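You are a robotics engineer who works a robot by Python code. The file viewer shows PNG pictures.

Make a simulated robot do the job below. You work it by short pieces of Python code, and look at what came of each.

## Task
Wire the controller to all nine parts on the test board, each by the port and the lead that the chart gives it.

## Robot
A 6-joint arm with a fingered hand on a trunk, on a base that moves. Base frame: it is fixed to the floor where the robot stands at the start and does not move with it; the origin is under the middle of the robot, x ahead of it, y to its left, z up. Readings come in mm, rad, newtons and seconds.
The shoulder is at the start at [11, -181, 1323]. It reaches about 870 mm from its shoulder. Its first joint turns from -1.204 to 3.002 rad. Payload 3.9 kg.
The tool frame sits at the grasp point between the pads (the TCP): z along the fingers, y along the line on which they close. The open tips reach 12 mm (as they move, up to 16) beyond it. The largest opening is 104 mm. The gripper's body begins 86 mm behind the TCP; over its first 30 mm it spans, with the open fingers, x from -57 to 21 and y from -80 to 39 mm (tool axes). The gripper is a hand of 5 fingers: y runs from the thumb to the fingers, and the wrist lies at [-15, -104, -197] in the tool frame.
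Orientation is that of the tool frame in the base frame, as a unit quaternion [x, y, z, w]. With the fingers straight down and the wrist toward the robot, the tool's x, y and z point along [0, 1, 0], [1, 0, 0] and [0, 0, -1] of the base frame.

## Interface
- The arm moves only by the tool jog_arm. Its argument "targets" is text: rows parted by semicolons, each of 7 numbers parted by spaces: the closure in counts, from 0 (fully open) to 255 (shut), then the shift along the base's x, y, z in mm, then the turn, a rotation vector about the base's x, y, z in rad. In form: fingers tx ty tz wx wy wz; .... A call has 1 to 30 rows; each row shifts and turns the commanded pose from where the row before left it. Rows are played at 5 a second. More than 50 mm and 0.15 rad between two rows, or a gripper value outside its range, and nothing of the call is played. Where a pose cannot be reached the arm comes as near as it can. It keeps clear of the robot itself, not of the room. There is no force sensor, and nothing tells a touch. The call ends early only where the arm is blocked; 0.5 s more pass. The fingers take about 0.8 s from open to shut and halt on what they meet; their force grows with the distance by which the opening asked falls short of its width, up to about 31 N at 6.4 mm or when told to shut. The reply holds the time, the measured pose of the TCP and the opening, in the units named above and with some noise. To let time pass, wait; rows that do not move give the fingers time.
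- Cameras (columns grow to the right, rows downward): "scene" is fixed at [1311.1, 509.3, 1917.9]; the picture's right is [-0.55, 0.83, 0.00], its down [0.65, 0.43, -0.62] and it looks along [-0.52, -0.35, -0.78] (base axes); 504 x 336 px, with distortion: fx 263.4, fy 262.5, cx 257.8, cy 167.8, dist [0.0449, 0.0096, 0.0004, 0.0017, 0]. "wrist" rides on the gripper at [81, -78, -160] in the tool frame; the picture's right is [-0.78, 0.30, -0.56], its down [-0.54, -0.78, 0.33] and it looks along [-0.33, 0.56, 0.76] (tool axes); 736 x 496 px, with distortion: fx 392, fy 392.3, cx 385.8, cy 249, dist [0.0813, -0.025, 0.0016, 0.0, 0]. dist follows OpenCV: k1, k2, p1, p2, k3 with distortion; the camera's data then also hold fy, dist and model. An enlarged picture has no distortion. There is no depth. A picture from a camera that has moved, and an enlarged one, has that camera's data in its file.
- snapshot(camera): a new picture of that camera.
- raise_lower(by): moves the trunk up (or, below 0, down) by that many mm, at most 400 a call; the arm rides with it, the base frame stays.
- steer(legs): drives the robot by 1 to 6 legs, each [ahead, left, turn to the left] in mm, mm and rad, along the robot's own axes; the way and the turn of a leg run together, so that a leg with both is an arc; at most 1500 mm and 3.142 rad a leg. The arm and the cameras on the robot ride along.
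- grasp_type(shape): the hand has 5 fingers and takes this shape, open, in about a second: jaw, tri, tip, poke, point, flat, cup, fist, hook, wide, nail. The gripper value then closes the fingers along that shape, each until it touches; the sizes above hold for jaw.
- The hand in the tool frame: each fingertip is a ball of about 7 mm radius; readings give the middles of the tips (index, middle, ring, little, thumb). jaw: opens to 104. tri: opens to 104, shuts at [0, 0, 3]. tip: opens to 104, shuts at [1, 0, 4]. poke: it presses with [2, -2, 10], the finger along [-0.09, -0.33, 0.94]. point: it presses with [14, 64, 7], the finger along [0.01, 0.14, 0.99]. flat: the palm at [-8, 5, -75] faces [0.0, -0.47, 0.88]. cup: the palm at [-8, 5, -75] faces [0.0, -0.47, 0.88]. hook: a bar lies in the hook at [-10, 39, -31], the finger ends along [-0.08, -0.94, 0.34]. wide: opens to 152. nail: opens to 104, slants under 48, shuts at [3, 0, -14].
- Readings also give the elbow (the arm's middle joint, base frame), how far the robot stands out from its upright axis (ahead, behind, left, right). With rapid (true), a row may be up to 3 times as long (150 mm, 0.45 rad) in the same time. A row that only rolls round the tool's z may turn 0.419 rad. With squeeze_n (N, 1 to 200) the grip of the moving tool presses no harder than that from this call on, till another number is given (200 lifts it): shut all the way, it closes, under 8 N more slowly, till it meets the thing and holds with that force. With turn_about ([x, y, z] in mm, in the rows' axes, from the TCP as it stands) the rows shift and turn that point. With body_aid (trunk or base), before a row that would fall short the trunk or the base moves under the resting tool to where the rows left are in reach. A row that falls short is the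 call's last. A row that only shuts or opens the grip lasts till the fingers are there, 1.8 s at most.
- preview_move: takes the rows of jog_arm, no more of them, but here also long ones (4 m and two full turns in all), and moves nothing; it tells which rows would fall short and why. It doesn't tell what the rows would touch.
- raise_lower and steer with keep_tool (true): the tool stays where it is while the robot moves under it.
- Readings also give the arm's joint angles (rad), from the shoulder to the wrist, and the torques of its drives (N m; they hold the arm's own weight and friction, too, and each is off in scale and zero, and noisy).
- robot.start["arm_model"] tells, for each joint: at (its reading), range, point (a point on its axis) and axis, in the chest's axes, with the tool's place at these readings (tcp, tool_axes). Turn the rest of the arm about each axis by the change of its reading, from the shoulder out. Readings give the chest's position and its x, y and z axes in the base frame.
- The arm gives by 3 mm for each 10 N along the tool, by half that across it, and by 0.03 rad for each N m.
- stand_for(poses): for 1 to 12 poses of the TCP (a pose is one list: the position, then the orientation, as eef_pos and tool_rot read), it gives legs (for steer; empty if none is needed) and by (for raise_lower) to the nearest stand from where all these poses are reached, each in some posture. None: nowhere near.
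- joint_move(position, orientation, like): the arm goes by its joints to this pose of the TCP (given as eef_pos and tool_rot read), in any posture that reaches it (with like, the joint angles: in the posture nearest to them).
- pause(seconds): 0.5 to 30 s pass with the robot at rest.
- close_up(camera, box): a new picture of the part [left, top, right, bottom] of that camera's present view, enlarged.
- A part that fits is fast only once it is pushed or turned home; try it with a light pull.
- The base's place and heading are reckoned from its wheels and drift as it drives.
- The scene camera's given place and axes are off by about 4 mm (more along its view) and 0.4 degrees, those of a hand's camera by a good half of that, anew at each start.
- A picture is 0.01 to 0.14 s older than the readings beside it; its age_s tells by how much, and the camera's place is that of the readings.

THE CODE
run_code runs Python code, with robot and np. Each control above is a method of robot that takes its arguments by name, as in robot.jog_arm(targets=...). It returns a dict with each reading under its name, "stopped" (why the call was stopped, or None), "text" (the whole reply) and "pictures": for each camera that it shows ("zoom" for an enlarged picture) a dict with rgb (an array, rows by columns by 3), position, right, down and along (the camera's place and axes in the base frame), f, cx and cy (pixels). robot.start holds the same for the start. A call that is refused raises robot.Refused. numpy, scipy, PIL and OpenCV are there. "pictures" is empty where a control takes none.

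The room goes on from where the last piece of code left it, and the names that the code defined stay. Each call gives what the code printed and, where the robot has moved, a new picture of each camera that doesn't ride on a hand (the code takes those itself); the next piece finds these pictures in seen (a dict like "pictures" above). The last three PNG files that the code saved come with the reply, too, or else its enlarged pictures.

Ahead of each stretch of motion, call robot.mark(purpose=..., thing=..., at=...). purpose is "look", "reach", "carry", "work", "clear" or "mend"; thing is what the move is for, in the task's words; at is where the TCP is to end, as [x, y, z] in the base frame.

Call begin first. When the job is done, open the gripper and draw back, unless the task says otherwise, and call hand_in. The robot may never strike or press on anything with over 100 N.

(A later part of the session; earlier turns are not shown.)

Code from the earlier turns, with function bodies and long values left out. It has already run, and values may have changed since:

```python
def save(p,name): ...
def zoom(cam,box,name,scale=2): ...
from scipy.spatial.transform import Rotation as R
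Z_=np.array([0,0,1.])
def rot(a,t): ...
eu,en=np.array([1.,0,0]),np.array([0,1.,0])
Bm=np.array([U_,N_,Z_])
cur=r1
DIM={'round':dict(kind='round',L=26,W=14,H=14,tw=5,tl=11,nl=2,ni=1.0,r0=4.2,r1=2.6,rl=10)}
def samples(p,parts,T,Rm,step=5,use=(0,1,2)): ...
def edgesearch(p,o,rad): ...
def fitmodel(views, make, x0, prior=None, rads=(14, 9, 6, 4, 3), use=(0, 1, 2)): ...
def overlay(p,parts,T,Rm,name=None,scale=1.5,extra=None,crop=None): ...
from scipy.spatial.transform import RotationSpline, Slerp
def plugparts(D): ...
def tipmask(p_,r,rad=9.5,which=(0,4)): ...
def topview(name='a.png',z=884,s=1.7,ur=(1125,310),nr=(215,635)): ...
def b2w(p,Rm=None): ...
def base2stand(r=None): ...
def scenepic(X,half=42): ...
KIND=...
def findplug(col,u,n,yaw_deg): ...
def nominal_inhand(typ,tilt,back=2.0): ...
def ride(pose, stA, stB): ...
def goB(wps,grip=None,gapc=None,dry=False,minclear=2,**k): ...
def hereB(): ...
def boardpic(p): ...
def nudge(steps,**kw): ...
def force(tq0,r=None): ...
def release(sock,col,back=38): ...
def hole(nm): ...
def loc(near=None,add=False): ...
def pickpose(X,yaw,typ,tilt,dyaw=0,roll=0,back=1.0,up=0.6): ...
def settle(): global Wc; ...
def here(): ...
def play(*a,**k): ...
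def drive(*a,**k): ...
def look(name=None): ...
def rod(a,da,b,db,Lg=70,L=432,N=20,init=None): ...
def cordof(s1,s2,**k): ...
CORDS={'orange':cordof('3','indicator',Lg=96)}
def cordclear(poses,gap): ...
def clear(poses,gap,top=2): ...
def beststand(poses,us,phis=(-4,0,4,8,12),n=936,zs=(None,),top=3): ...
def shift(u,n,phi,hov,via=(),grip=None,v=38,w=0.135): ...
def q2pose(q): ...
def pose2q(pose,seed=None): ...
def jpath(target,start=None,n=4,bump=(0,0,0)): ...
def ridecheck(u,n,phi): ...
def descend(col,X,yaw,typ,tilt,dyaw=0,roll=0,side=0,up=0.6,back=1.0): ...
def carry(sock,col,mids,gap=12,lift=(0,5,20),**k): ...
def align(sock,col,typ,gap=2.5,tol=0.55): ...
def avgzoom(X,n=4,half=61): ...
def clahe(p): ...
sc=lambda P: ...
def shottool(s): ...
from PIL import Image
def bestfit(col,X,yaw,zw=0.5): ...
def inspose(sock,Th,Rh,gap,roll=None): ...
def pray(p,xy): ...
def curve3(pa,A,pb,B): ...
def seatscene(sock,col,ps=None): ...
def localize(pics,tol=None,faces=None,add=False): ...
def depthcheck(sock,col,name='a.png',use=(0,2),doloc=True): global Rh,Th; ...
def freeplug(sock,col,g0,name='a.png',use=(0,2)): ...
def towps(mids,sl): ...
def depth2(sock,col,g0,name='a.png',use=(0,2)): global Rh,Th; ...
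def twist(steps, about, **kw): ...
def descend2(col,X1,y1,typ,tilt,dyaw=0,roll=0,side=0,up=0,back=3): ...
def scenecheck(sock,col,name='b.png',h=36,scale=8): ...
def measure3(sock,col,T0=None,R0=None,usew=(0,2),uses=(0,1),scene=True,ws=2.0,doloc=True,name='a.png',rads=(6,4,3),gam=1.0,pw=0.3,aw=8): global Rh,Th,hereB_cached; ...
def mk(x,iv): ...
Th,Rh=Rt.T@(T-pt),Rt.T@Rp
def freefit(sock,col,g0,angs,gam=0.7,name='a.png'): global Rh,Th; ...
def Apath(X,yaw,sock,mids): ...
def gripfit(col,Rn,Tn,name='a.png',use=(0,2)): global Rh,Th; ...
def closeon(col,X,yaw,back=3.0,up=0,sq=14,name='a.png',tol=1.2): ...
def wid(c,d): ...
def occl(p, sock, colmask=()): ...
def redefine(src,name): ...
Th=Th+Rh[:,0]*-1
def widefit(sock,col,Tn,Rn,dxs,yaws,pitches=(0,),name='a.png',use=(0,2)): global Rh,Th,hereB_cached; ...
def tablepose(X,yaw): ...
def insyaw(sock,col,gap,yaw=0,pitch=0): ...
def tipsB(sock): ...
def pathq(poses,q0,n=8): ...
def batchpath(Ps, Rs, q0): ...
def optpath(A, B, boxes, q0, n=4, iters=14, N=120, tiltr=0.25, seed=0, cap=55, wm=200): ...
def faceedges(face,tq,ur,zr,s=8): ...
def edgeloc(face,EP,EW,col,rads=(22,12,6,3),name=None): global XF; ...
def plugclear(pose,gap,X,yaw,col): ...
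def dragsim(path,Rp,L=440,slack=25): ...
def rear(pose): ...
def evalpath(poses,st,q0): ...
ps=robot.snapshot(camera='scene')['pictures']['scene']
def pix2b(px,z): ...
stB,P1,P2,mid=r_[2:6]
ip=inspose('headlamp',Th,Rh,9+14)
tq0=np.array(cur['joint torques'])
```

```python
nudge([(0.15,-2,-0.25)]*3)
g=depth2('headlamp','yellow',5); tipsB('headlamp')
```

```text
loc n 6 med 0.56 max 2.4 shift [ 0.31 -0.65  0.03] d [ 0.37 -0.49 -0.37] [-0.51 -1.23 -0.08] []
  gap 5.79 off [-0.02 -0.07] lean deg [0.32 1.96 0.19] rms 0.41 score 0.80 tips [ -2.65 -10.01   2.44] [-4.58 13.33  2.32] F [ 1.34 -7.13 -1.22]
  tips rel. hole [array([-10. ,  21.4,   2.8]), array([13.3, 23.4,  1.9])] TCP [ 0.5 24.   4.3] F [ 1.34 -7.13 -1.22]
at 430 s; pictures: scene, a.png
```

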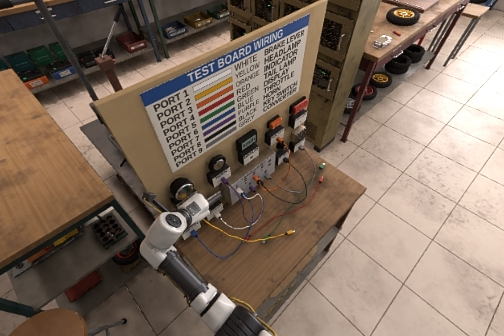

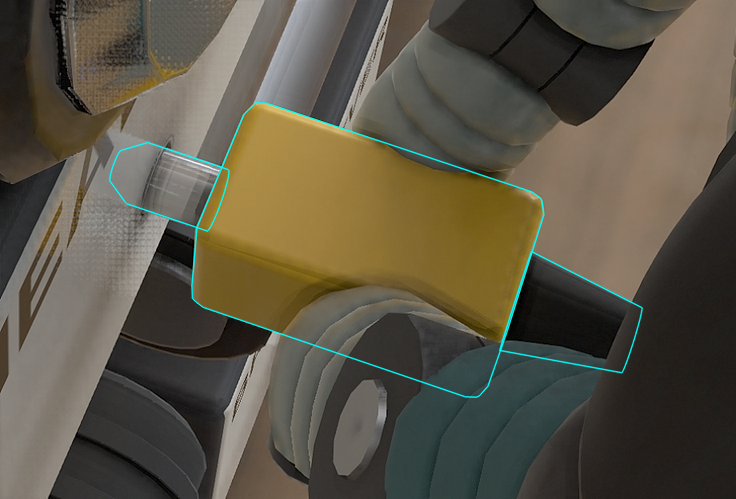

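```python
nudge([(0.45,-2,-0.15)]*3)
g=depth2('headlamp','yellow',3); tipsB('headlamp')
```

```text
loc n 5 med 0.40 max 3.3 shift [-2.07  0.39 -0.67] d [-1.36 -0.08 -1.04] [ 0.12 -1.56  0.8 ] []
  gap 4.17 off [-0.23  0.06] lean deg [1.83 2.96 1.  ] rms 0.42 score 0.76 tips [-0.73 -9.91  1.92] [-3.22 12.37  1.86] F [  3.6  -11.38  -1.37]
  tips rel. hole [array([-10.3,  17.6,   3.1]), array([11.9, 20.5,  1.9])] TCP [ 0.4 20.7  4.8] F [  3.6  -11.38  -1.37]
at 432 s; pictures: scene, a.png
```

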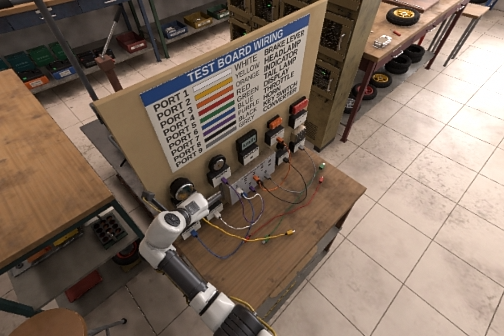

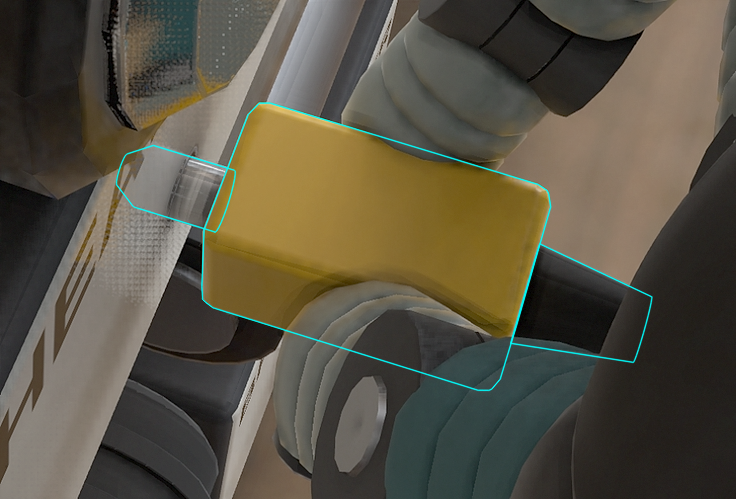

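```python
nudge([(0.4,-1.7,-0.25)]*3)
g=depth2('headlamp','yellow',1); tipsB('headlamp')
```

```text
localize failed
  gap -0.43 off [-0.15  0.01] lean deg [-1.2   2.39  0.04] rms 0.50 score 0.72 tips [ -0.78 -10.15   1.31] [-3.74 12.07  1.14] F [  3.63 -13.17  -1.99]
  tips rel. hole [array([-10.3,  13.4,   1.5]), array([11.9, 16.3,  0.3])] TCP [ 0.4 16.5  3.2] F [  3.63 -13.17  -1.99]
at 432 s; pictures: scene, a.png
```

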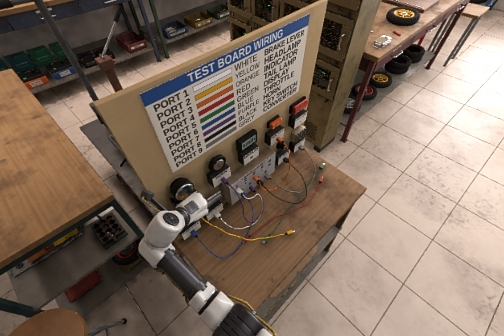

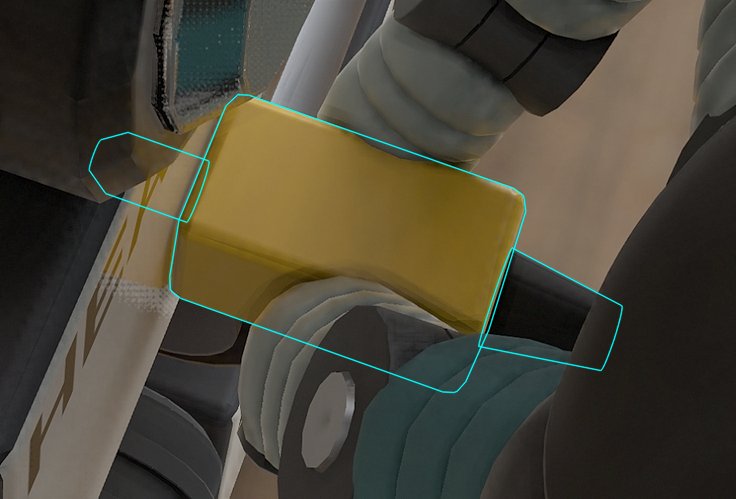

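```python
nudge([(0.2,-1.3,0)])
g=depth2('headlamp','yellow',0); tipsB('headlamp')
```

```text
localize failed
  gap -0.49 off [-0.13 -0.01] lean deg [-1.04  2.54  0.41] rms 0.51 score 0.70 tips [ -0.61 -10.12   1.25] [-3.42 12.12  1.13] F [  3.72 -14.21  -1.97]
  tips rel. hole [array([-10.3,  13.1,   1.5]), array([11.9, 16. ,  0.3])] TCP [ 0.4 16.2  3.2] F [  3.72 -14.21  -1.97]
at 433 s; pictures: scene, a.png
```

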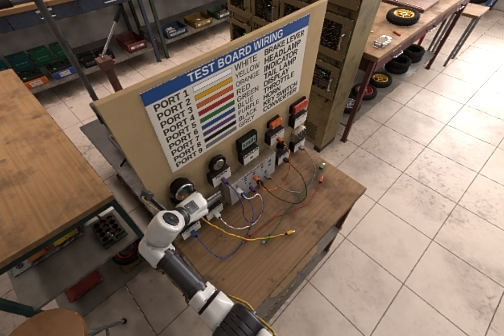

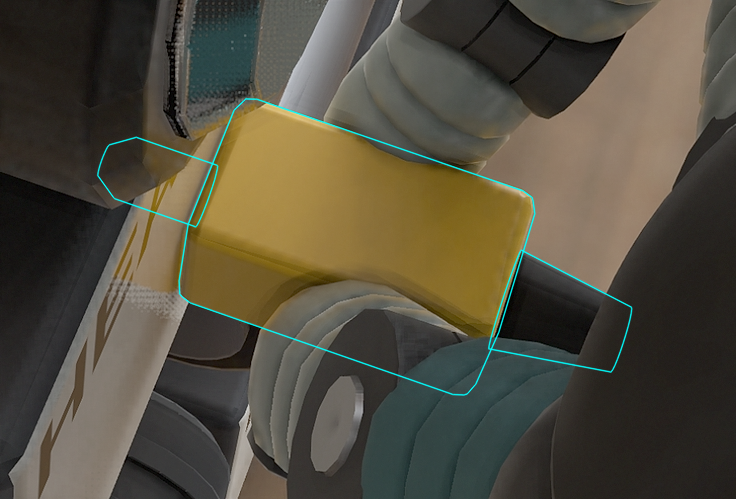

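```python
nudge([(-1,4,0.4),(-1,3.5,0.4)]); print(force(tq0)[0])
p0,R0_=release('headlamp','yellow')
im=topview('t.png'); save(Wc,'w.png')
```

```text
[ 4.06 -3.88 -1.49]
at 436 s; pictures: scene, t.png, w.png
```

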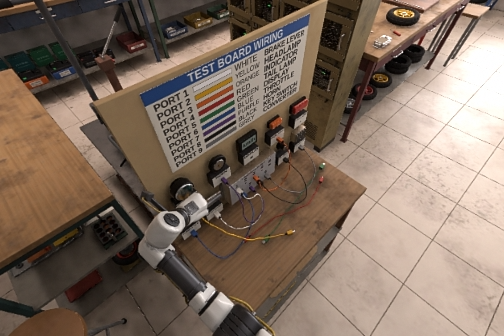

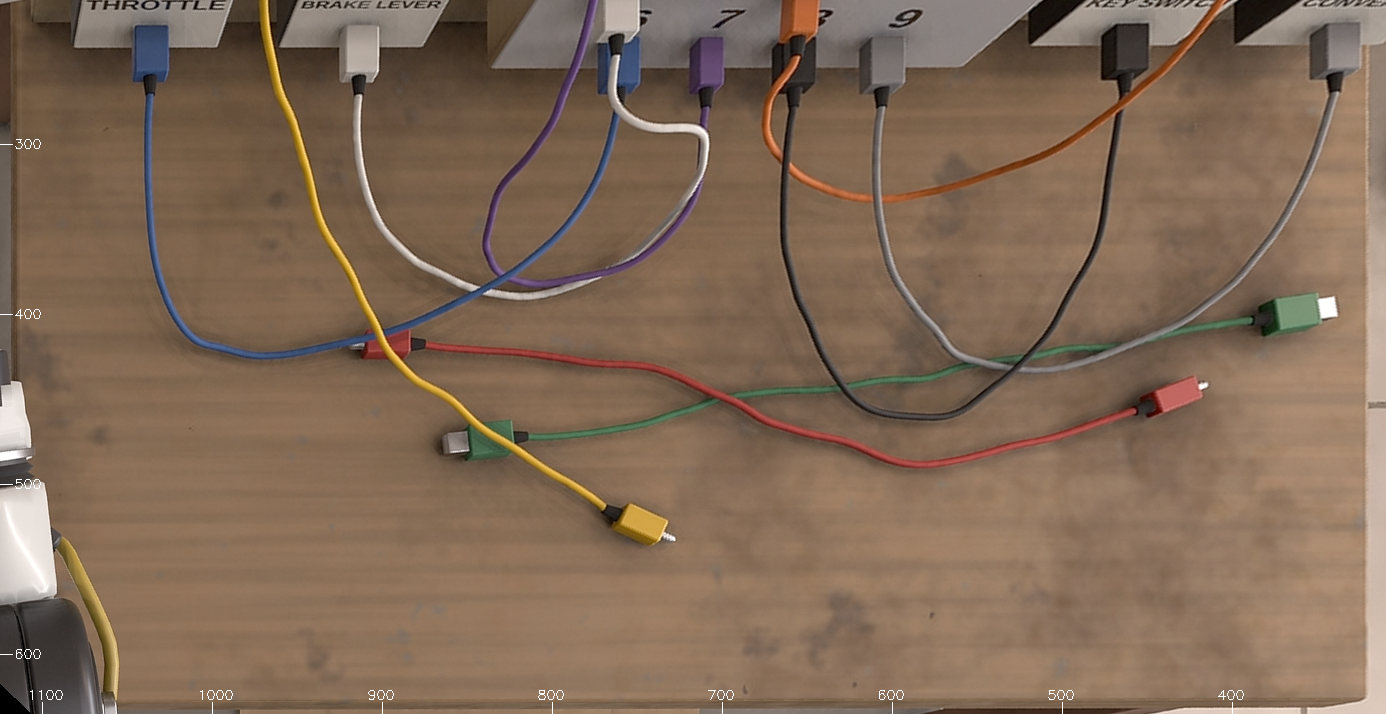

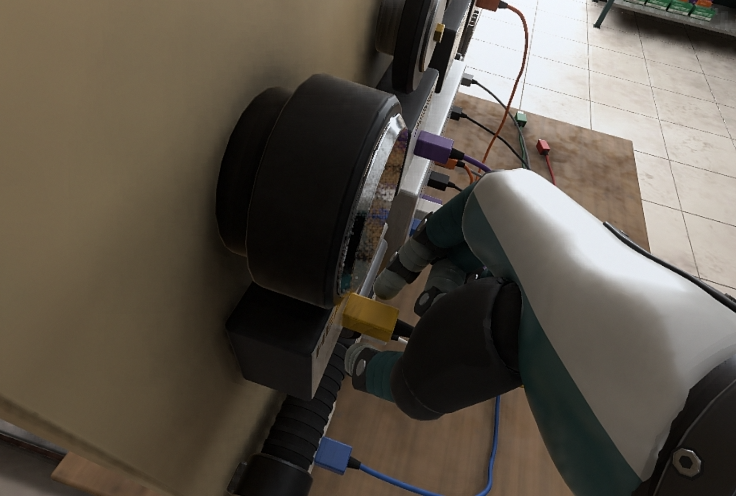

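```python
Xy,yy,c1=findplug('yellow',748,524,155)
Image.fromarray(c1).resize((576,576)).save('a.png')
for tilt in (45,49):
    pk=pickpose(Xy,yy,'B',tilt,back=3,up=0); T_,R_=nominal_inhand('B',tilt,3); ip=inspose('2',T_,R_,0)
    print(tilt,clear([pk],25),clear([ip],11,top=4),clear([ip],25,top=4))
for n in (940,970):
    print(n,beststand([pk,(pk[0]+[0,0,60],pk[1]),inspose('2',T_,R_,40),ip],[900,950,1000,1050,1100,1150,1200],phis=(-4,0,4,8,12),n=n,top=6))
print({k:v[::max(1,len(v)//10)].round().astype(int).tolist() for k,v in CORDS.items() if k in('white','purple','orange')})
```

```text
yellow [750.3  523.26] yaw 156.0 rms 0.18
45 [('table', 'idx', 8.9), ('rel6', 'idx', 146.3)] [('ctrl', 'idx', 9.1), ('plug1', 'idx', 10.2), ('plug3', 'th', 13.0), ('rel1', 'idx', 16.2)] [('plug1', 'idx', 4.5), ('plug3', 'th', 8.4), ('ctrl', 'idx', 9.1), ('rel1', 'idx', 10.6)]
49 [('table', 'idx', 8.1), ('rel6', 'idx', 145.0)] [('ctrl', 'idx', 9.1), ('plug1', 'idx', 10.1), ('plug3', 'th', 12.8), ('rel1', 'idx', 15.5)] [('plug1', 'idx', 4.4), ('plug3', 'th', 8.1), ('ctrl', 'idx', 9.1), ('rel1', 'idx', 10.3)]
940 [(1150, 8, 1322, 0.22, 57), (1150, 4, 1322, 0.17, 60), (1100, 12, 1322, 0.14, 48), (1200, 4, 1322, 0.3, 41), (1200, 8, 1322, 0.36, 36), (1150, 0, 1322, 0.12, 58)]
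970 [(1100, 12, 1322, 0.19, 64), (1150, 8, 1322, 0.26, 51), (1150, 12, 1322, 0.31, 48), (1150, 4, 1322, 0.22, 46), (1100, 8, 1322, 0.14, 65), (1150, 0, 1322, 0.17, 37)]
{'orange': [[716, 310, 1008], [716, 326, 1001], [713, 344, 987], [700, 362, 965], [678, 379, 944], [652, 388, 941], [625, 392, 950], [596, 388, 980], [576, 379, 1023], [566, 360, 1070], [565, 340, 1102], [565, 320, 1118], [566, 298, 1125]], 'white': [[928, 298, 942], [931, 339, 930], [932, 376, 908], [921, 413, 890], [891, 442, 882], [850, 450, 883], [815, 434, 899], [799, 407, 928], [800, 379, 961], [807, 349, 992], [812, 310, 1008]], 'purple': [[866, 298, 1125], [868, 332, 1100], [872, 349, 1060], [875, 359, 1017], [875, 368, 974], [866, 378, 933], [841, 385, 899], [801, 384, 888], [765, 372, 905], [745, 348, 935], [740, 310, 952]]}
at 436 s; pictures: a.png
```

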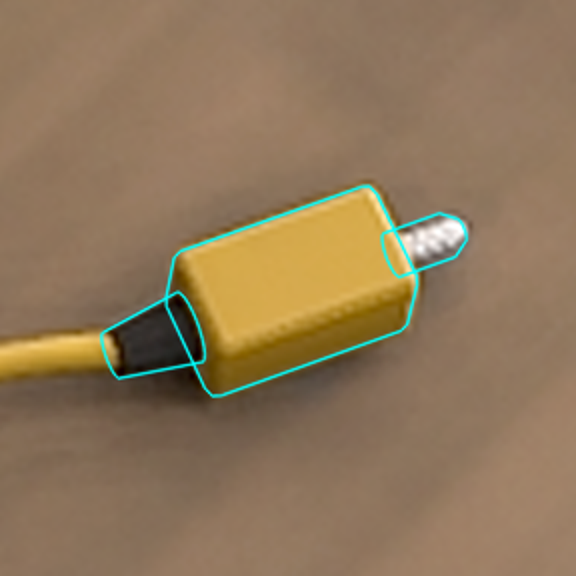

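```python
tilt=47
pk=pickpose(Xy,yy,'B',tilt,back=3,up=0); T_,R_=nominal_inhand('B',tilt,3); ip=inspose('2',T_,R_,0)
dirp=np.array([np.cos(yy),np.sin(yy),0]); CORDS['yellow']=rod(hole('headlamp')+en*36,en,Xy-dirp*23,-dirp)
print(CORDS['yellow'][::2].round().astype(int).tolist())
stA=base2stand(); stB=(1115,970,np.radians(11),stA[3])
print(beststand([pk,(pk[0]+[0,0,60],pk[1]),inspose('2',T_,R_,40),ip],[stB[0]],phis=(11,),n=stB[1]))
H=(pk[0]+[0,8,75],pk[1]); Hr=ride(H,stA,stB); print(Hr[0])
p0,R0_=hereB(); w1=(p0+[0,12,20],R0_); w2=(p0+[0,55,42],R0_)
wps=[w1,w2]+jpath(Hr,start=w2,n=4,bump=(25,35,30)); print([w[0].round() for w in wps])
goB(wps,dry=True,gapc=25)
Image.new('RGB',(4,4)).save('z.png')
```

```text
[[1016, 298, 1125], [1008, 332, 1101], [994, 351, 1063], [978, 366, 1024], [959, 382, 987], [936, 400, 953], [910, 420, 925], [880, 444, 903], [846, 468, 891], [810, 493, 887], [771, 514, 888]]
[(1115, 11, 1322, 0.22, 61)]
[906.25 601.65 966.69]
[array([1017.,  292., 1148.]), array([1017.,  335., 1170.]), array([1007.,  427., 1140.]), array([ 987.,  504., 1098.]), array([ 952.,  560., 1039.]), array([906., 602., 967.])]
18 rows margin 0.18 sv 67 step 0.20 qend [5, 10, 103, -45, -93, 10] [('plugheadlamp', 'idx', 3.1), ('relheadlamp', 'idx', 6.5)]
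every row is in reach
at 436 s; pictures: scene
```

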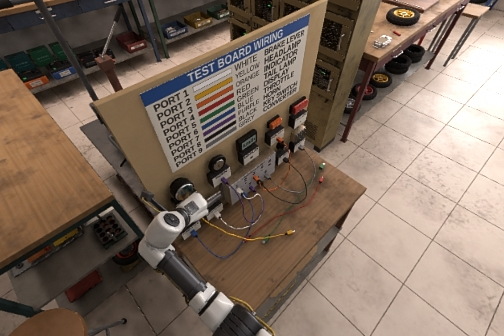

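```python
robot.mark(purpose='reach',thing='yellow lead',at=b2w(pk[0]).tolist())
goB(wps,gapc=25,minclear=-8)
c=seatscene('headlamp','yellow')
Xy2,yy2,c1=findplug('yellow',*Xy[:2],np.degrees(yy))
ridecheck(stB[0],stB[1],11)
r=drive(stB[0],stB[1],11); print(base2stand(),hereB()[0])
loc()
Image.fromarray(np.hstack([c[:288],c1])).save('c.png'); save(Wc,'w.png')
```

```text
18 rows margin 0.18 sv 67 step 0.20 qend [5, 10, 103, -45, -93, 10] [('plugheadlamp', 'idx', 3.1), ('relheadlamp', 'idx', 6.5)]
  err [ 0.31 -2.81  0.19] [ 0.7  -8.83 -0.58] gap 24.4 t 440.1
  scene seat headlamp yellow gap 0.5 score 42
yellow [750.26 523.24] yaw 156.1 rms 0.18
ride to [754.64 525.66 966.88] [('table', 'idx', 83.6), ('rel1', 'idx', 150.8)]
stand [1107.32  965.33    0.19 1321.5 ] hand [748.05 527.72 966.73]
(np.float64(1107.3851167968278), np.float64(964.9330311088781), np.float64(0.1863934366400508), 1321.5) [749.85 525.94 969.75]
  loc n 25 med 0.18 max 2.2 shift [-0.27  0.1   0.79] d [ 0.   -0.    0.14] [-0.33 -0.47 -0.01] ['5', '4']
at 442 s; pictures: scene, c.png, w.png
```

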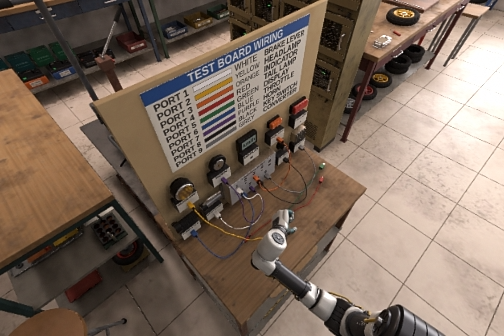

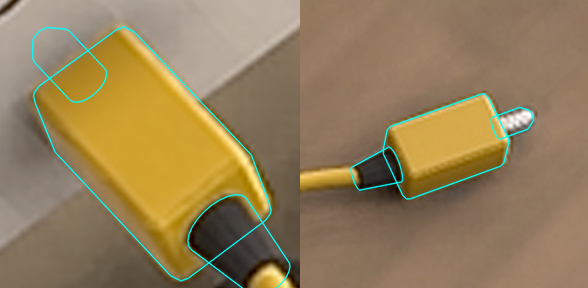

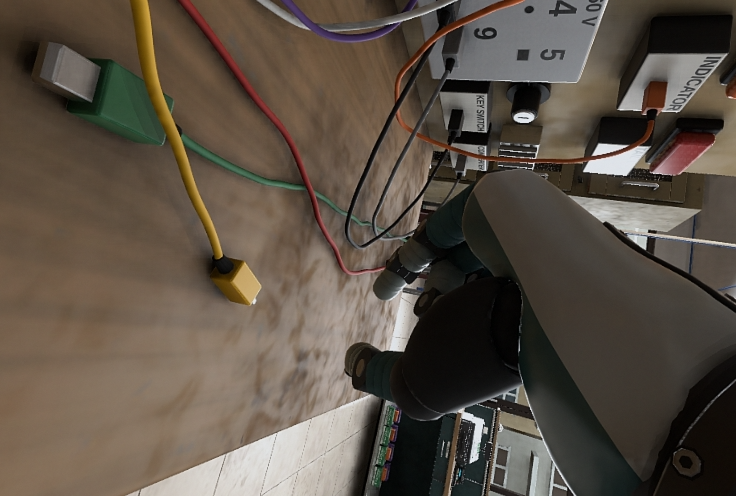

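```python
def fullfit(col,X,yaw,scene=True,name='b.png'):
    D=DIM[KIND[col]]; parts=plugparts(D); p=avgzoom(X,2); p['mask']=tipmask(p,cur,rad=11); views=[boardpic(p)]+([scenepic(X)] if scene else []); best=None
    def mk(x,iv): return parts,x[:3]+(x[6:9] if iv==1 else 0),rot(Z_,x[3])@rot(en,x[4])@rot(eu,x[5])
    for s in (0,0.12,-0.12):
        for dz in (0,1.5):
            x,e,n=fitmodel(views,mk,np.r_[X+Z_*dz,yaw,s,0,0,0,0],lambda x:np.r_[x[6:9]*1.0,x[4:6]*3],use=(0,2),rads=(16,10,6,4,3))
            sc=np.mean([edgesearch(q,samples(q,*mk(x,i),use=(0,2)),1.5)[1].mean() for i,q in enumerate(views)])-0.3*e
            if best is None or sc>best[0]: best=(sc,x,e)
    x=best[1]; print('  plug',x[:3],'yaw,pitch,roll',np.degrees(x[3:6]),'off',x[6:],'rms %.2f'%best[2]); overlay(views[0],*mk(x,0),scale=1,name=name); return x[:3],x[3],mk(x,0)[2]
Xf,yf,Rf=fullfit('yellow',Xy,yy)
```

```text
            o=samples(p,*make(x,iv),use=use); assert len(o)>=4; e,w=edgesearch(p,o,rad); obs.append((o,e,w))
  plug [750.59 522.45 888.03] yaw,pitch,roll [155.72   0.48   0.15] off [-1.11 -0.97  0.68] rms 0.28
at 442 s; pictures: b.png
```

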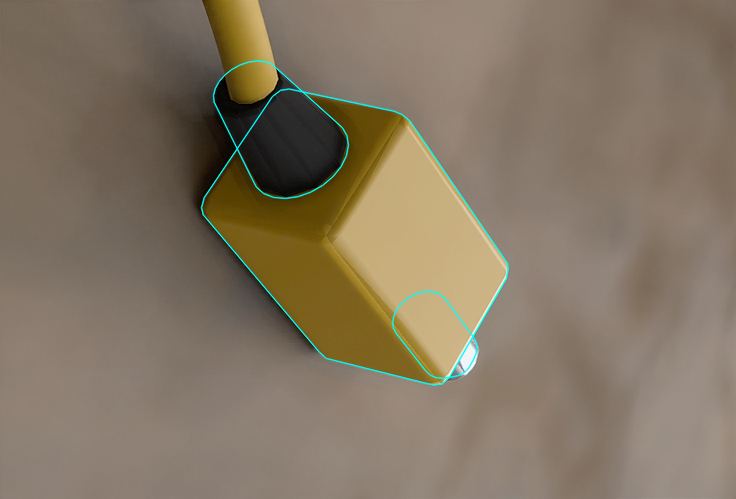

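```python
Xy,yy=Xf,yf
pk=pickpose(Xy,yy,'B',47,back=3,up=0.3)
goB([(pk[0]+[0,0,22],pk[1]),(pk[0]+[0,0,9],pk[1]),pk],v=24,gapc=25)
Xy,yy=bestfit('yellow',Xy,yy,zw=2)
```

```text
6 rows margin 0.21 sv 102 step 0.05 qend [4, 8, 90, -48, -83, 20] [('table', 'idx', 8.5), ('rel6', 'idx', 144.5)]
  err [-0.22  1.42  0.14] [-2.81  1.43  2.35] gap 24.4 t 443.9
  plug [749.74 522.37 888.29] yaw 155.8 rms 0.18
  tips in plug frame [-2.28 18.79  0.41] [ -2.83 -20.71   1.54]
at 444 s; pictures: scene, b.png
```

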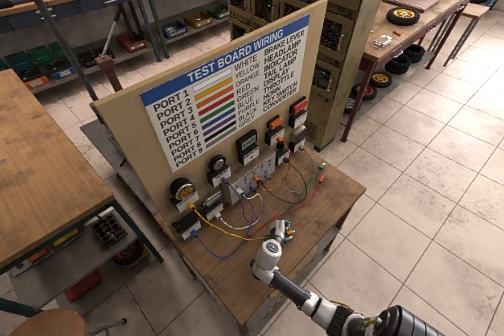

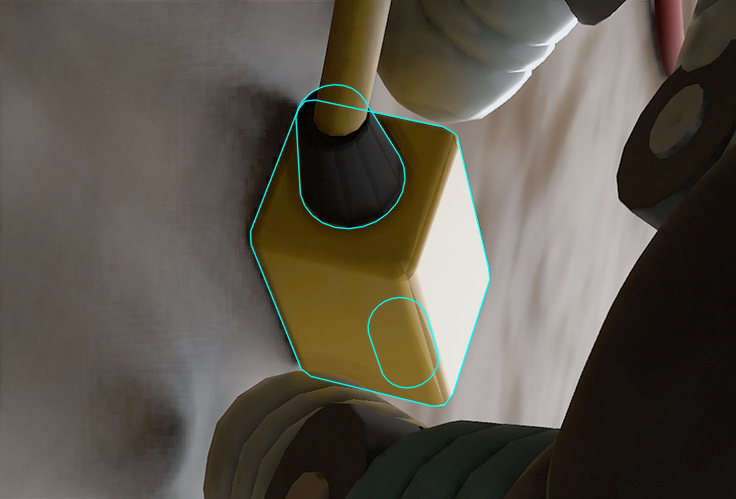

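```python
closeon('yellow',Xy,yy,back=3,up=0.3,sq=14,name='a.png')
Ty_=Th.copy()
print(Bm@np.array(ps['position']))
zoom('scene',[215,160,305,235],'z.png',1); save(Wc,'w.png')
```

```text
[1.5, 12.4, 3.8] [0.1, -11.1, 2.7] 11.3
  in hand [-0.16  1.13  4.65] dev deg [-2.29  0.45  0.51] rms 0.36 score 0.78 tips [-1.67 11.3  -0.16] [ -1.69 -12.25   0.59]
[1176.56  770.76 1917.9 ]
at 445 s; pictures: scene, a.png, z.png, w.png
```

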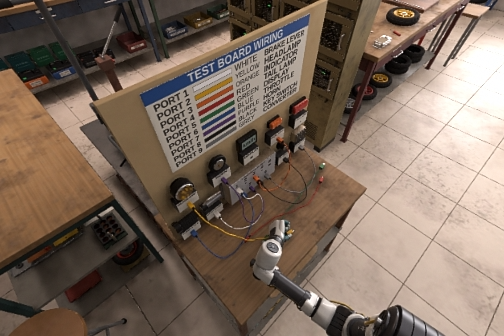

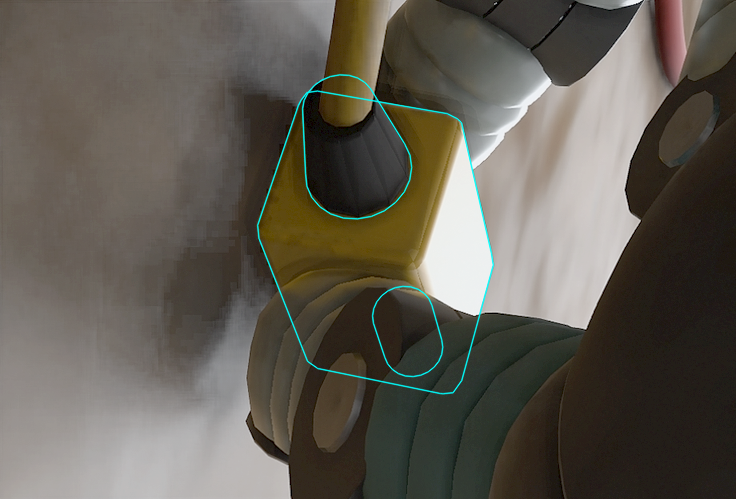

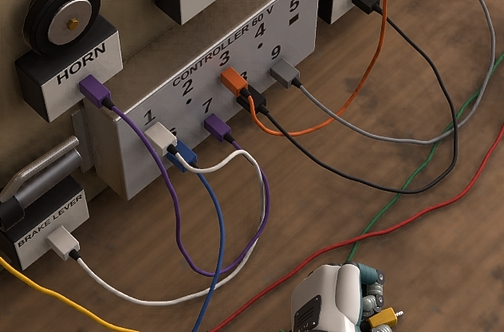

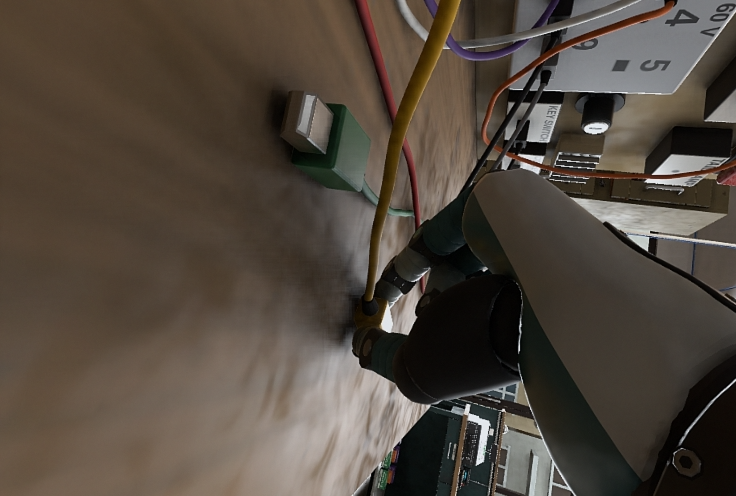

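```python
CORDS['white']=np.array([(928,298,942),(930,335,930),(925,365,905),(895,385,888),(850,395,884),(810,398,888),(775,385,910),(755,365,940),(747,350,970),(762,346,992),(780,346,1000),(798,342,1003),(810,328,1006),(812,310,1008)],float)
CORDS.pop('yellow')
p0,R0_=hereB(); ip=inspose('2',Th,Rh,9+10); sl=Slerp([0,1],R.from_matrix([R0_,ip[1]])); print(ip[0])
wps=[(p0+[6,-3,22],sl(0.03).as_matrix())]+towps([(778,490,985,0.35),(772,410,1043,0.8),(ip[0][0]+1,ip[0][1]+22,1042,0.98),(ip[0][0],ip[0][1]+4,1028,1)],sl)+[ip]
goB(wps,gapc=11,v=34,w=0.125,dry=True)
print([round(np.linalg.norm(rear(w)-hole('headlamp')-en*36)) for w in wps])
Image.new('RGB',(4,4)).save('z.png')
```

```text
[ 762.37  309.54 1011.37]
19 rows margin -1.00 sv 0 step 0.64 qend [-72, 131, 73, 70, 49, -22] [('table', 'idx', 15.1), ('rel3', 'th', 16.7)]
would fall short: row 13 (row 13: the arm can't take that pose from this posture; short by 13.0 mm and 0.105 rad; another posture of the arm reaches the last pose; with body_aid the robot looks for a place from which the rows are in reach)
[378, 323, 282, 271, 274, 280]
at 445 s; pictures: scene
```

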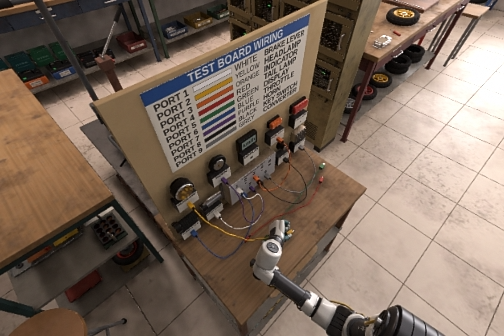

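```python
print(evalpath([ip,inspose('2',Th,Rh,-8)],base2stand(),pose2q(ip)[0]))
A_=(p0+[6,-3,22],R0_); B_=(ip[0]+[0,6,28],ip[1]); print(np.degrees(pose2q(B_)[0]).round(),np.degrees(pose2q(ip)[0]).round(),np.degrees(cur['joint angles']).round())
for seed in (0,1):
    mids=optpath(A_,B_,[((740,830),(440,520),(940,1010),(0.1,0.7)),((745,800),(360,430),(1030,1060),(0.5,1))],pose2q(A_,np.array(cur['joint angles']))[0],seed=seed)
    wps=[A_]+mids+[ip]; goB(wps,gapc=11,v=34,w=0.125,dry=True)
Image.new('RGB',(4,4)).save('z.png')
```

```text
(np.float64(0.8231639975137639), np.float64(59.196426247889136), np.float64(0.14334371294141623), array([ 0.58,  0.74,  0.  ,  1.17,  1.44, -1.18, -1.99]))
[  25.   50.    0.   79.   88.  -65. -106.] [  27.   47.    0.   74.   87.  -65. -111.] [  3.   8.   0.  90. -49. -83.  21.]
  margin 0.27 sv 64 travel 2.6 [[740.0, 440.24, 1009.16, 0.1, 0.0, -0.11], [757.19, 361.42, 1031.61, 0.55, -0.0, -0.0]]
22 rows margin 0.21 sv 62 step 0.22 qend [27, 47, 74, 87, -65, -111] [('table', 'idx', 14.6), ('rel3', 'th', 16.7)]
every row is in reach
  margin 0.28 sv 64 travel 2.6 [[740.0, 440.15, 1006.36, 0.1, 0.01, -0.12], [757.42, 360.0, 1034.1, 0.57, -0.0, 0.0]]
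22 rows margin 0.21 sv 62 step 0.22 qend [27, 47, 74, 87, -65, -111] [('table', 'idx', 14.6), ('rel3', 'th', 16.7)]
every row is in reach
at 445 s; pictures: scene
```

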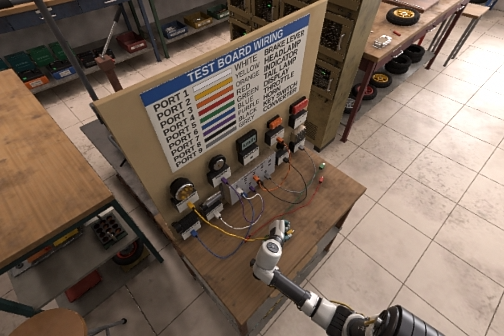

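```python
mids[1]=(mids[1][0]+[0,4,6],mids[1][1]); wps=[A_]+mids+[ip]
robot.mark(purpose='carry',thing='yellow lead to port 2',at=b2w(inspose('2',Th,Rh,0)[0]).tolist())
goB(wps,gapc=11,v=32,w=0.125)
e,a=measure3('2','yellow'); save(Wc,'w.png'); zoom('scene',[190,150,295,235],'z.png',2)
```

```text
22 rows margin 0.21 sv 62 step 0.23 qend [27, 47, 74, 87, -65, -111] [('table', 'idx', 14.4), ('rel3', 'th', 16.7)]
  err [ 1.98 -1.7  -0.36] [-0.31 -1.86 -6.61] gap 10.8 t 450.6
  loc n 15 med 0.17 max 0.9 shift [ 0.25 -2.22 -0.12] d [-0.22  0.2  -0.25] [0.29 0.85 0.68] []
  in hand [-0.19  1.33  6.06] axis [-0.69 -0.07  0.72] score 1.23 [(0.26, 91), (0.43, 8)] tips [-3.61 10.82  0.51] [ -2.64 -13.07   0.44]
  tip-hole (u,n,z) [ 0.65  5.32 -1.89] angles about (u,n,z) deg [-0.54 -1.56 -4.96]
at 451 s; pictures: scene, a.png, w.png, z.png
```

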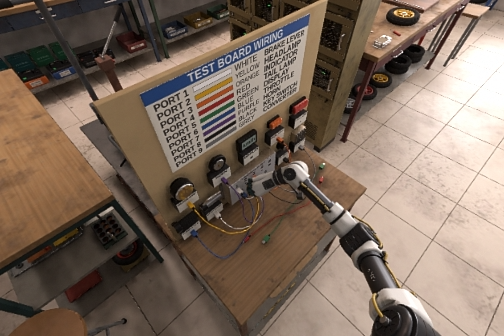

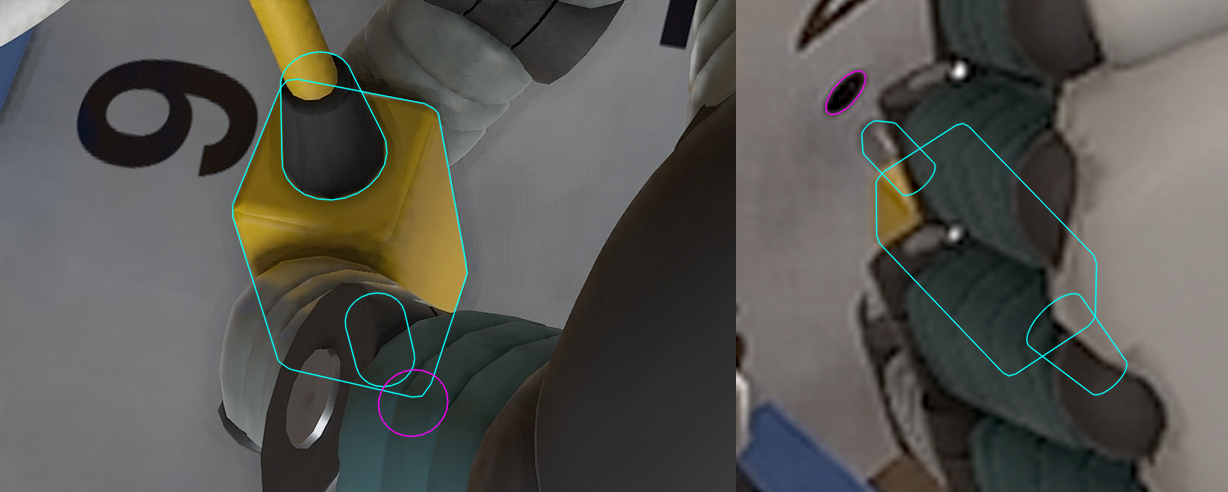

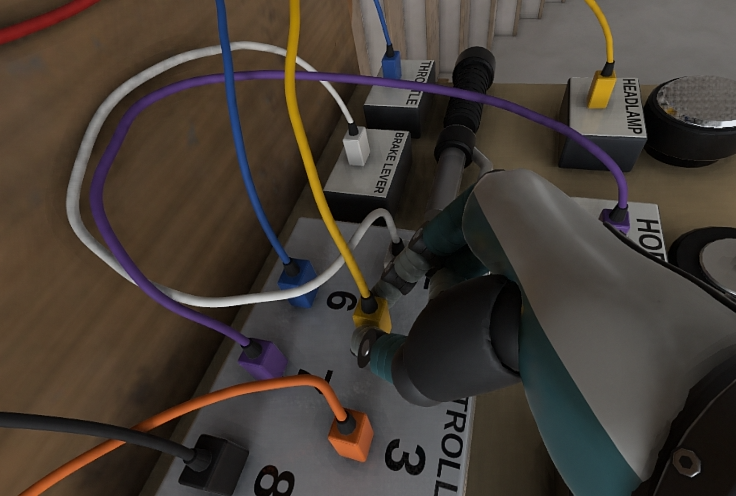

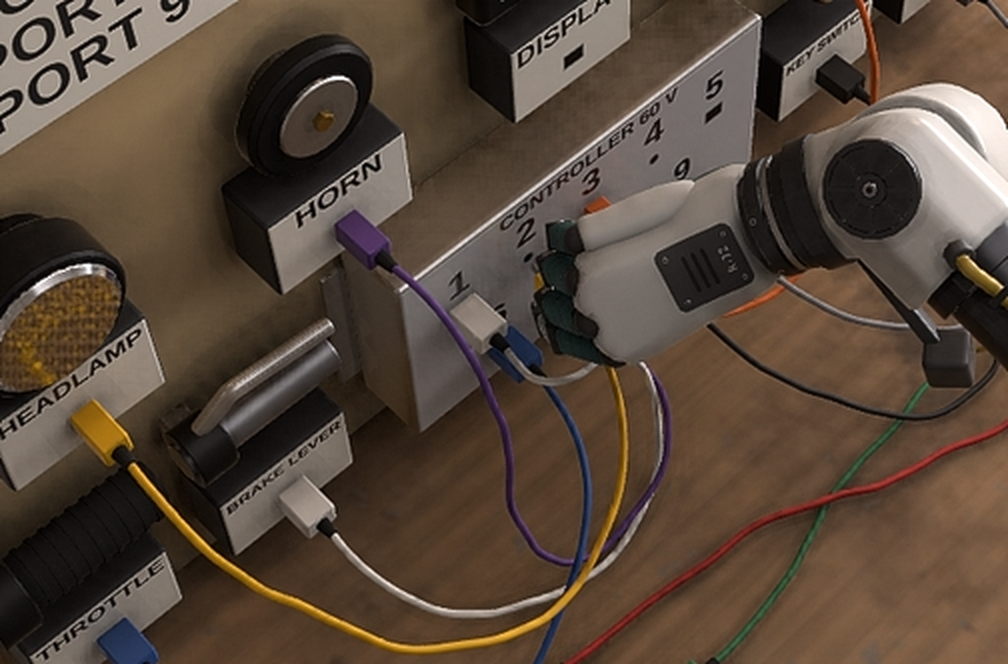

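```python
robot.mark(purpose='work',thing='yellow lead into port 2',at=b2w(inspose('2',Th,Rh,0)[0]).tolist())
goB([insyaw('2','yellow',2.2,0)],gapc=11,v=5,w=0.04)
e,a=measure3('2','yellow')
```

```text
5 rows margin 0.76 sv 58 step 0.04 qend [32, 45, 68, 86, -72, -117] [('rel3', 'th', 13.0), ('plug3', 'th', 13.9)]
  err [-1.7   1.78  0.86] [-0.97 -0.61  7.42] gap 10.5 t 452.5
  loc n 23 med 0.18 max 18.6 shift [ 1.69 -1.4  -0.39] d [ 0.88 -0.7  -0.65] [-0.54  1.63 -0.34] []
  in hand [-0.1   0.95  6.12] axis [-0.69 -0.01  0.73] score 1.17 [(0.31, 91), (0.63, 7)] tips [-1.79 11.28  1.42] [ -1.92 -12.87   1.9 ]
  tip-hole (u,n,z) [1.01 2.52 0.5 ] angles about (u,n,z) deg [-0.3   1.76  3.98]
at 453 s; pictures: scene, a.png
```

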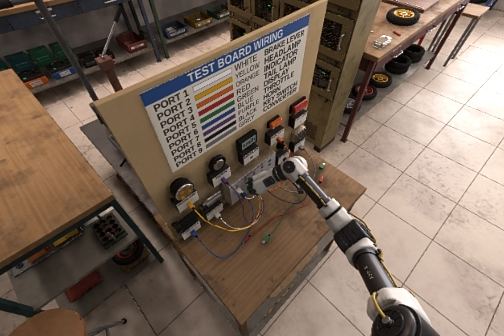

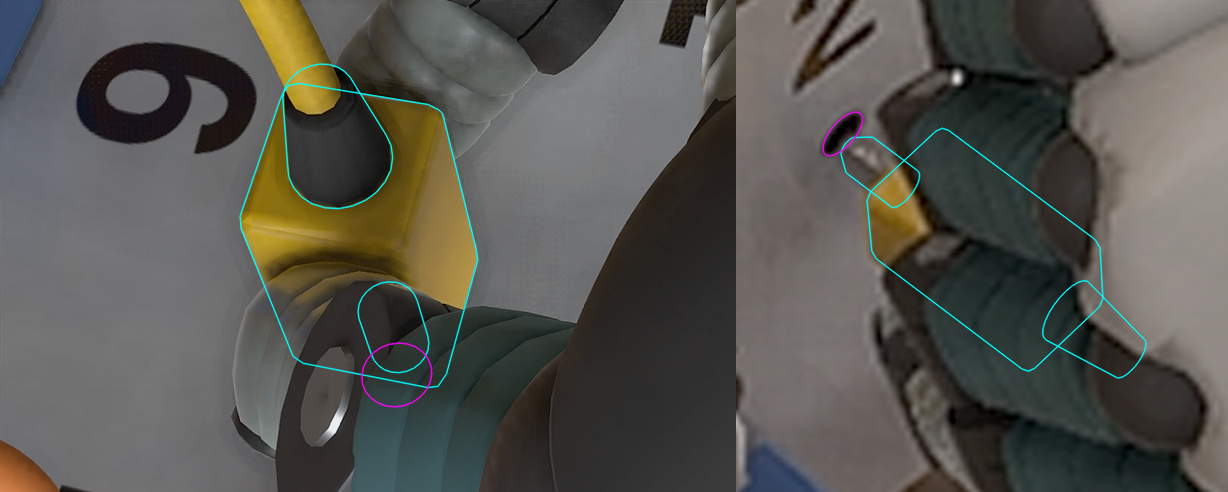

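```python
tq0=np.array(cur['joint torques'])
twist([(-0.8,-0.6,-0.45,0,0,-2.0),(0,-1.8,0,0,0,0),(0,-1.8,0,0,0,0)],hole('2')+e)
e,a=measure3('2','yellow'); tipsB('2')
```

```text
loc n 20 med 0.15 max 1.0 shift [-0.49  1.75  0.23] d [ 0.31  0.74 -0.43] [0.14 1.14 0.68] []
  in hand [0.23 1.16 5.77] axis [-0.69 -0.03  0.73] score 1.15 [(0.3, 96), (0.6, 7)] tips [-1.5  11.06  1.27] [ -1.21 -13.08   2.06]
  tip-hole (u,n,z) [-0.1  -0.52  0.22] angles about (u,n,z) deg [-0.12  0.95  1.05]
  tips rel. hole [array([10.6, 23.2,  1.3]), array([-13.6,  22.4,   2.4])] TCP [-1.9 25.4  4.3] F [ 0.14 -2.92 -0.71]
at 454 s; pictures: scene, a.png
```

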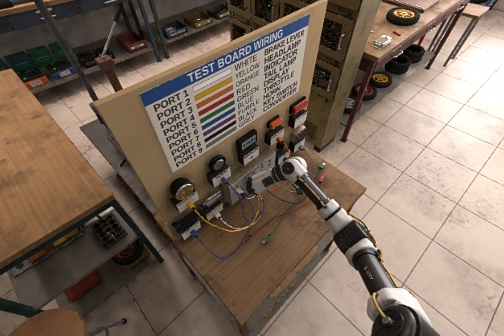

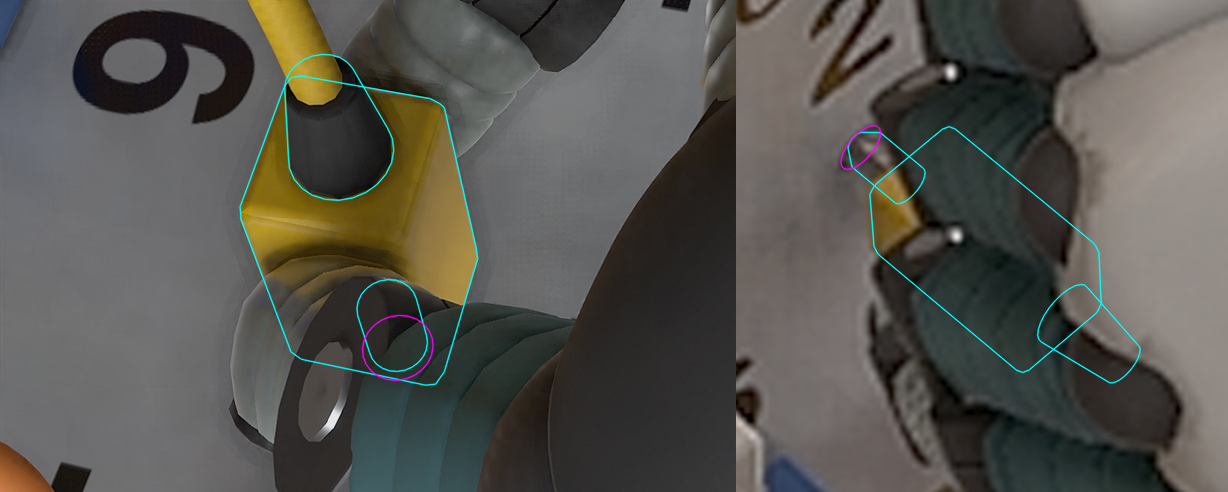

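```python
nudge([(0.0,-2,-0.12)]*3)
g=depth2('2','yellow',5); tipsB('2')
```

```text
loc n 21 med 0.27 max 17.0 shift [ 0.05 -0.25  0.59] d [0.28 0.4  0.16] [-1.44 -0.42  0.74] []
  gap 6.07 off [-0.02  0.11] lean deg [ 0.61 -1.75  1.35] rms 0.25 score 0.84 tips [-0.61 10.75  0.74] [ -1.62 -12.57   1.84] F [ 0.02 -7.11 -0.41]
  tips rel. hole [array([10.2, 19.9,  1.4]), array([-13.1,  20.4,   1.8])] TCP [-2.2 22.2  4.4] F [ 0.02 -7.11 -0.41]
at 455 s; pictures: scene, a.png
```

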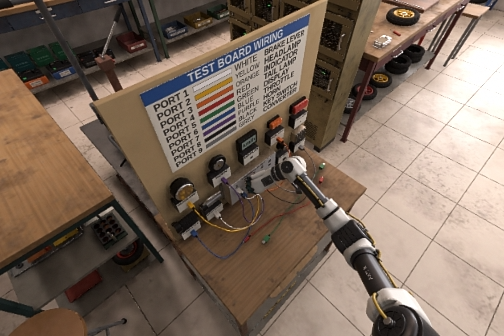

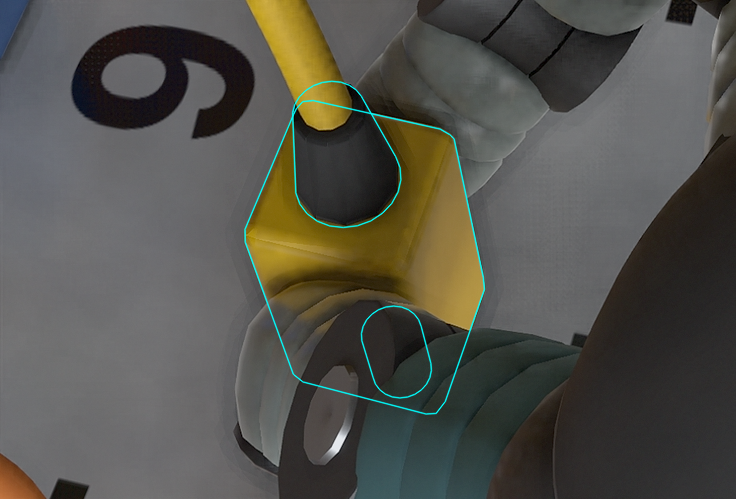

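```python
nudge([(0.05,-2,-0.1)]*3)
g=depth2('2','yellow',3); tipsB('2')
```

```text
loc n 21 med 0.24 max 13.1 shift [0.38 0.   0.89] d [0.54 0.34 1.05] [-2.37  1.29  1.09] []
  gap 4.40 off [0.01 0.21] lean deg [ 2.8  -3.72  1.49] rms 0.27 score 0.83 tips [-1.06 11.85  0.73] [ -0.88 -12.12   1.79] F [ -0.25 -12.49  -0.95]
  tips rel. hole [array([11.3, 18.7,  2.6]), array([-12.7,  17.9,   2.1])] TCP [-1.6 19.3  5.2] F [ -0.25 -12.49  -0.95]
at 456 s; pictures: scene, a.png
```

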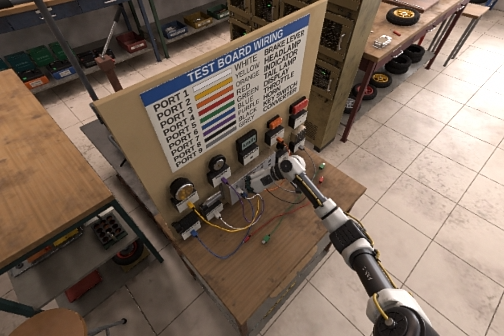

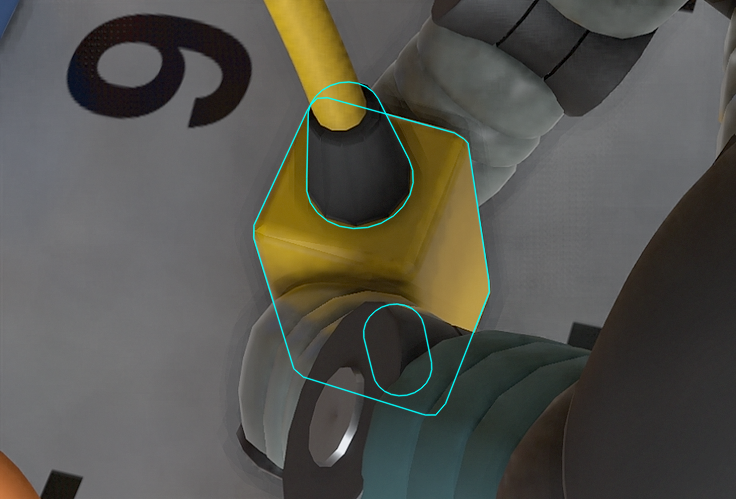

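```python
nudge([(0.15,-1.2,-0.6),(0.1,-1.8,-0.3),(0.0,-1.8,-0.15)])
g=depth2('2','yellow',1); tipsB('2')
```

```text
loc n 19 med 0.27 max 11.9 shift [-1.02 -0.28 -1.2 ] d [-0.41  0.04 -0.15] [ 0.14  0.31 -0.7 ] []
  gap 0.29 off [-0.06  0.12] lean deg [ 0.09 -4.1   0.66] rms 0.31 score 0.80 tips [-1.3  11.53  0.37] [ -0.93 -12.85   1.52] F [ -0.83 -14.79  -2.51]
  tips rel. hole [array([11.2, 14.7,  1.3]), array([-13.1,  14.1,   0.7])] TCP [-1.7 15.4  4. ] F [ -0.83 -14.79  -2.51]
at 457 s; pictures: scene, a.png
```

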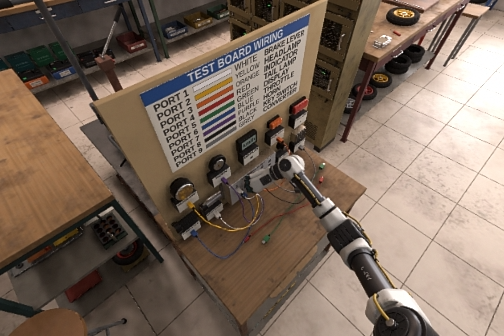

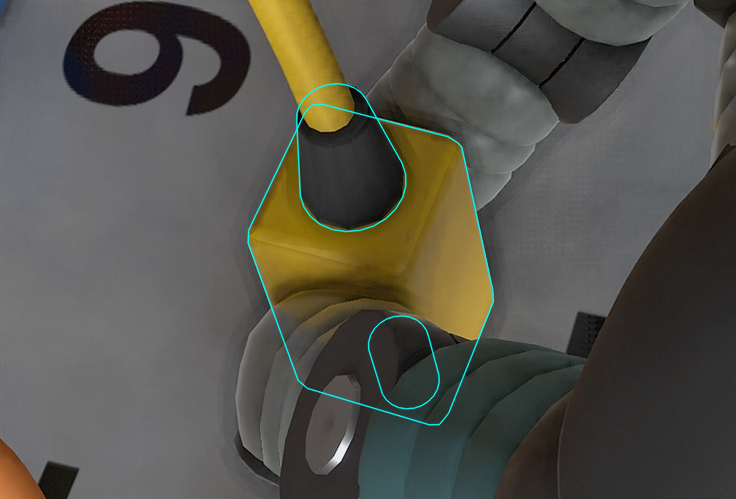

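```python
nudge([(0.05,-1.5,0)])
g=depth2('2','yellow',0); tipsB('2')
```

```text
loc n 19 med 0.30 max 11.3 shift [-0.48 -0.48  0.05] d [-0.77 -0.38 -0.09] [-0.9  -0.23 -0.46] []
  gap 0.29 off [-0.06  0.1 ] lean deg [ 0.18 -4.    0.63] rms 0.27 score 0.81 tips [-0.8  11.55  0.36] [ -0.21 -12.54   0.93] F [ -0.96 -17.25  -1.76]
  tips rel. hole [array([11.3, 14.2,  1.3]), array([-12.8,  13.4,   0.2])] TCP [-1.6 14.8  3.9] F [ -0.96 -17.25  -1.76]
at 457 s; pictures: scene, a.png
```

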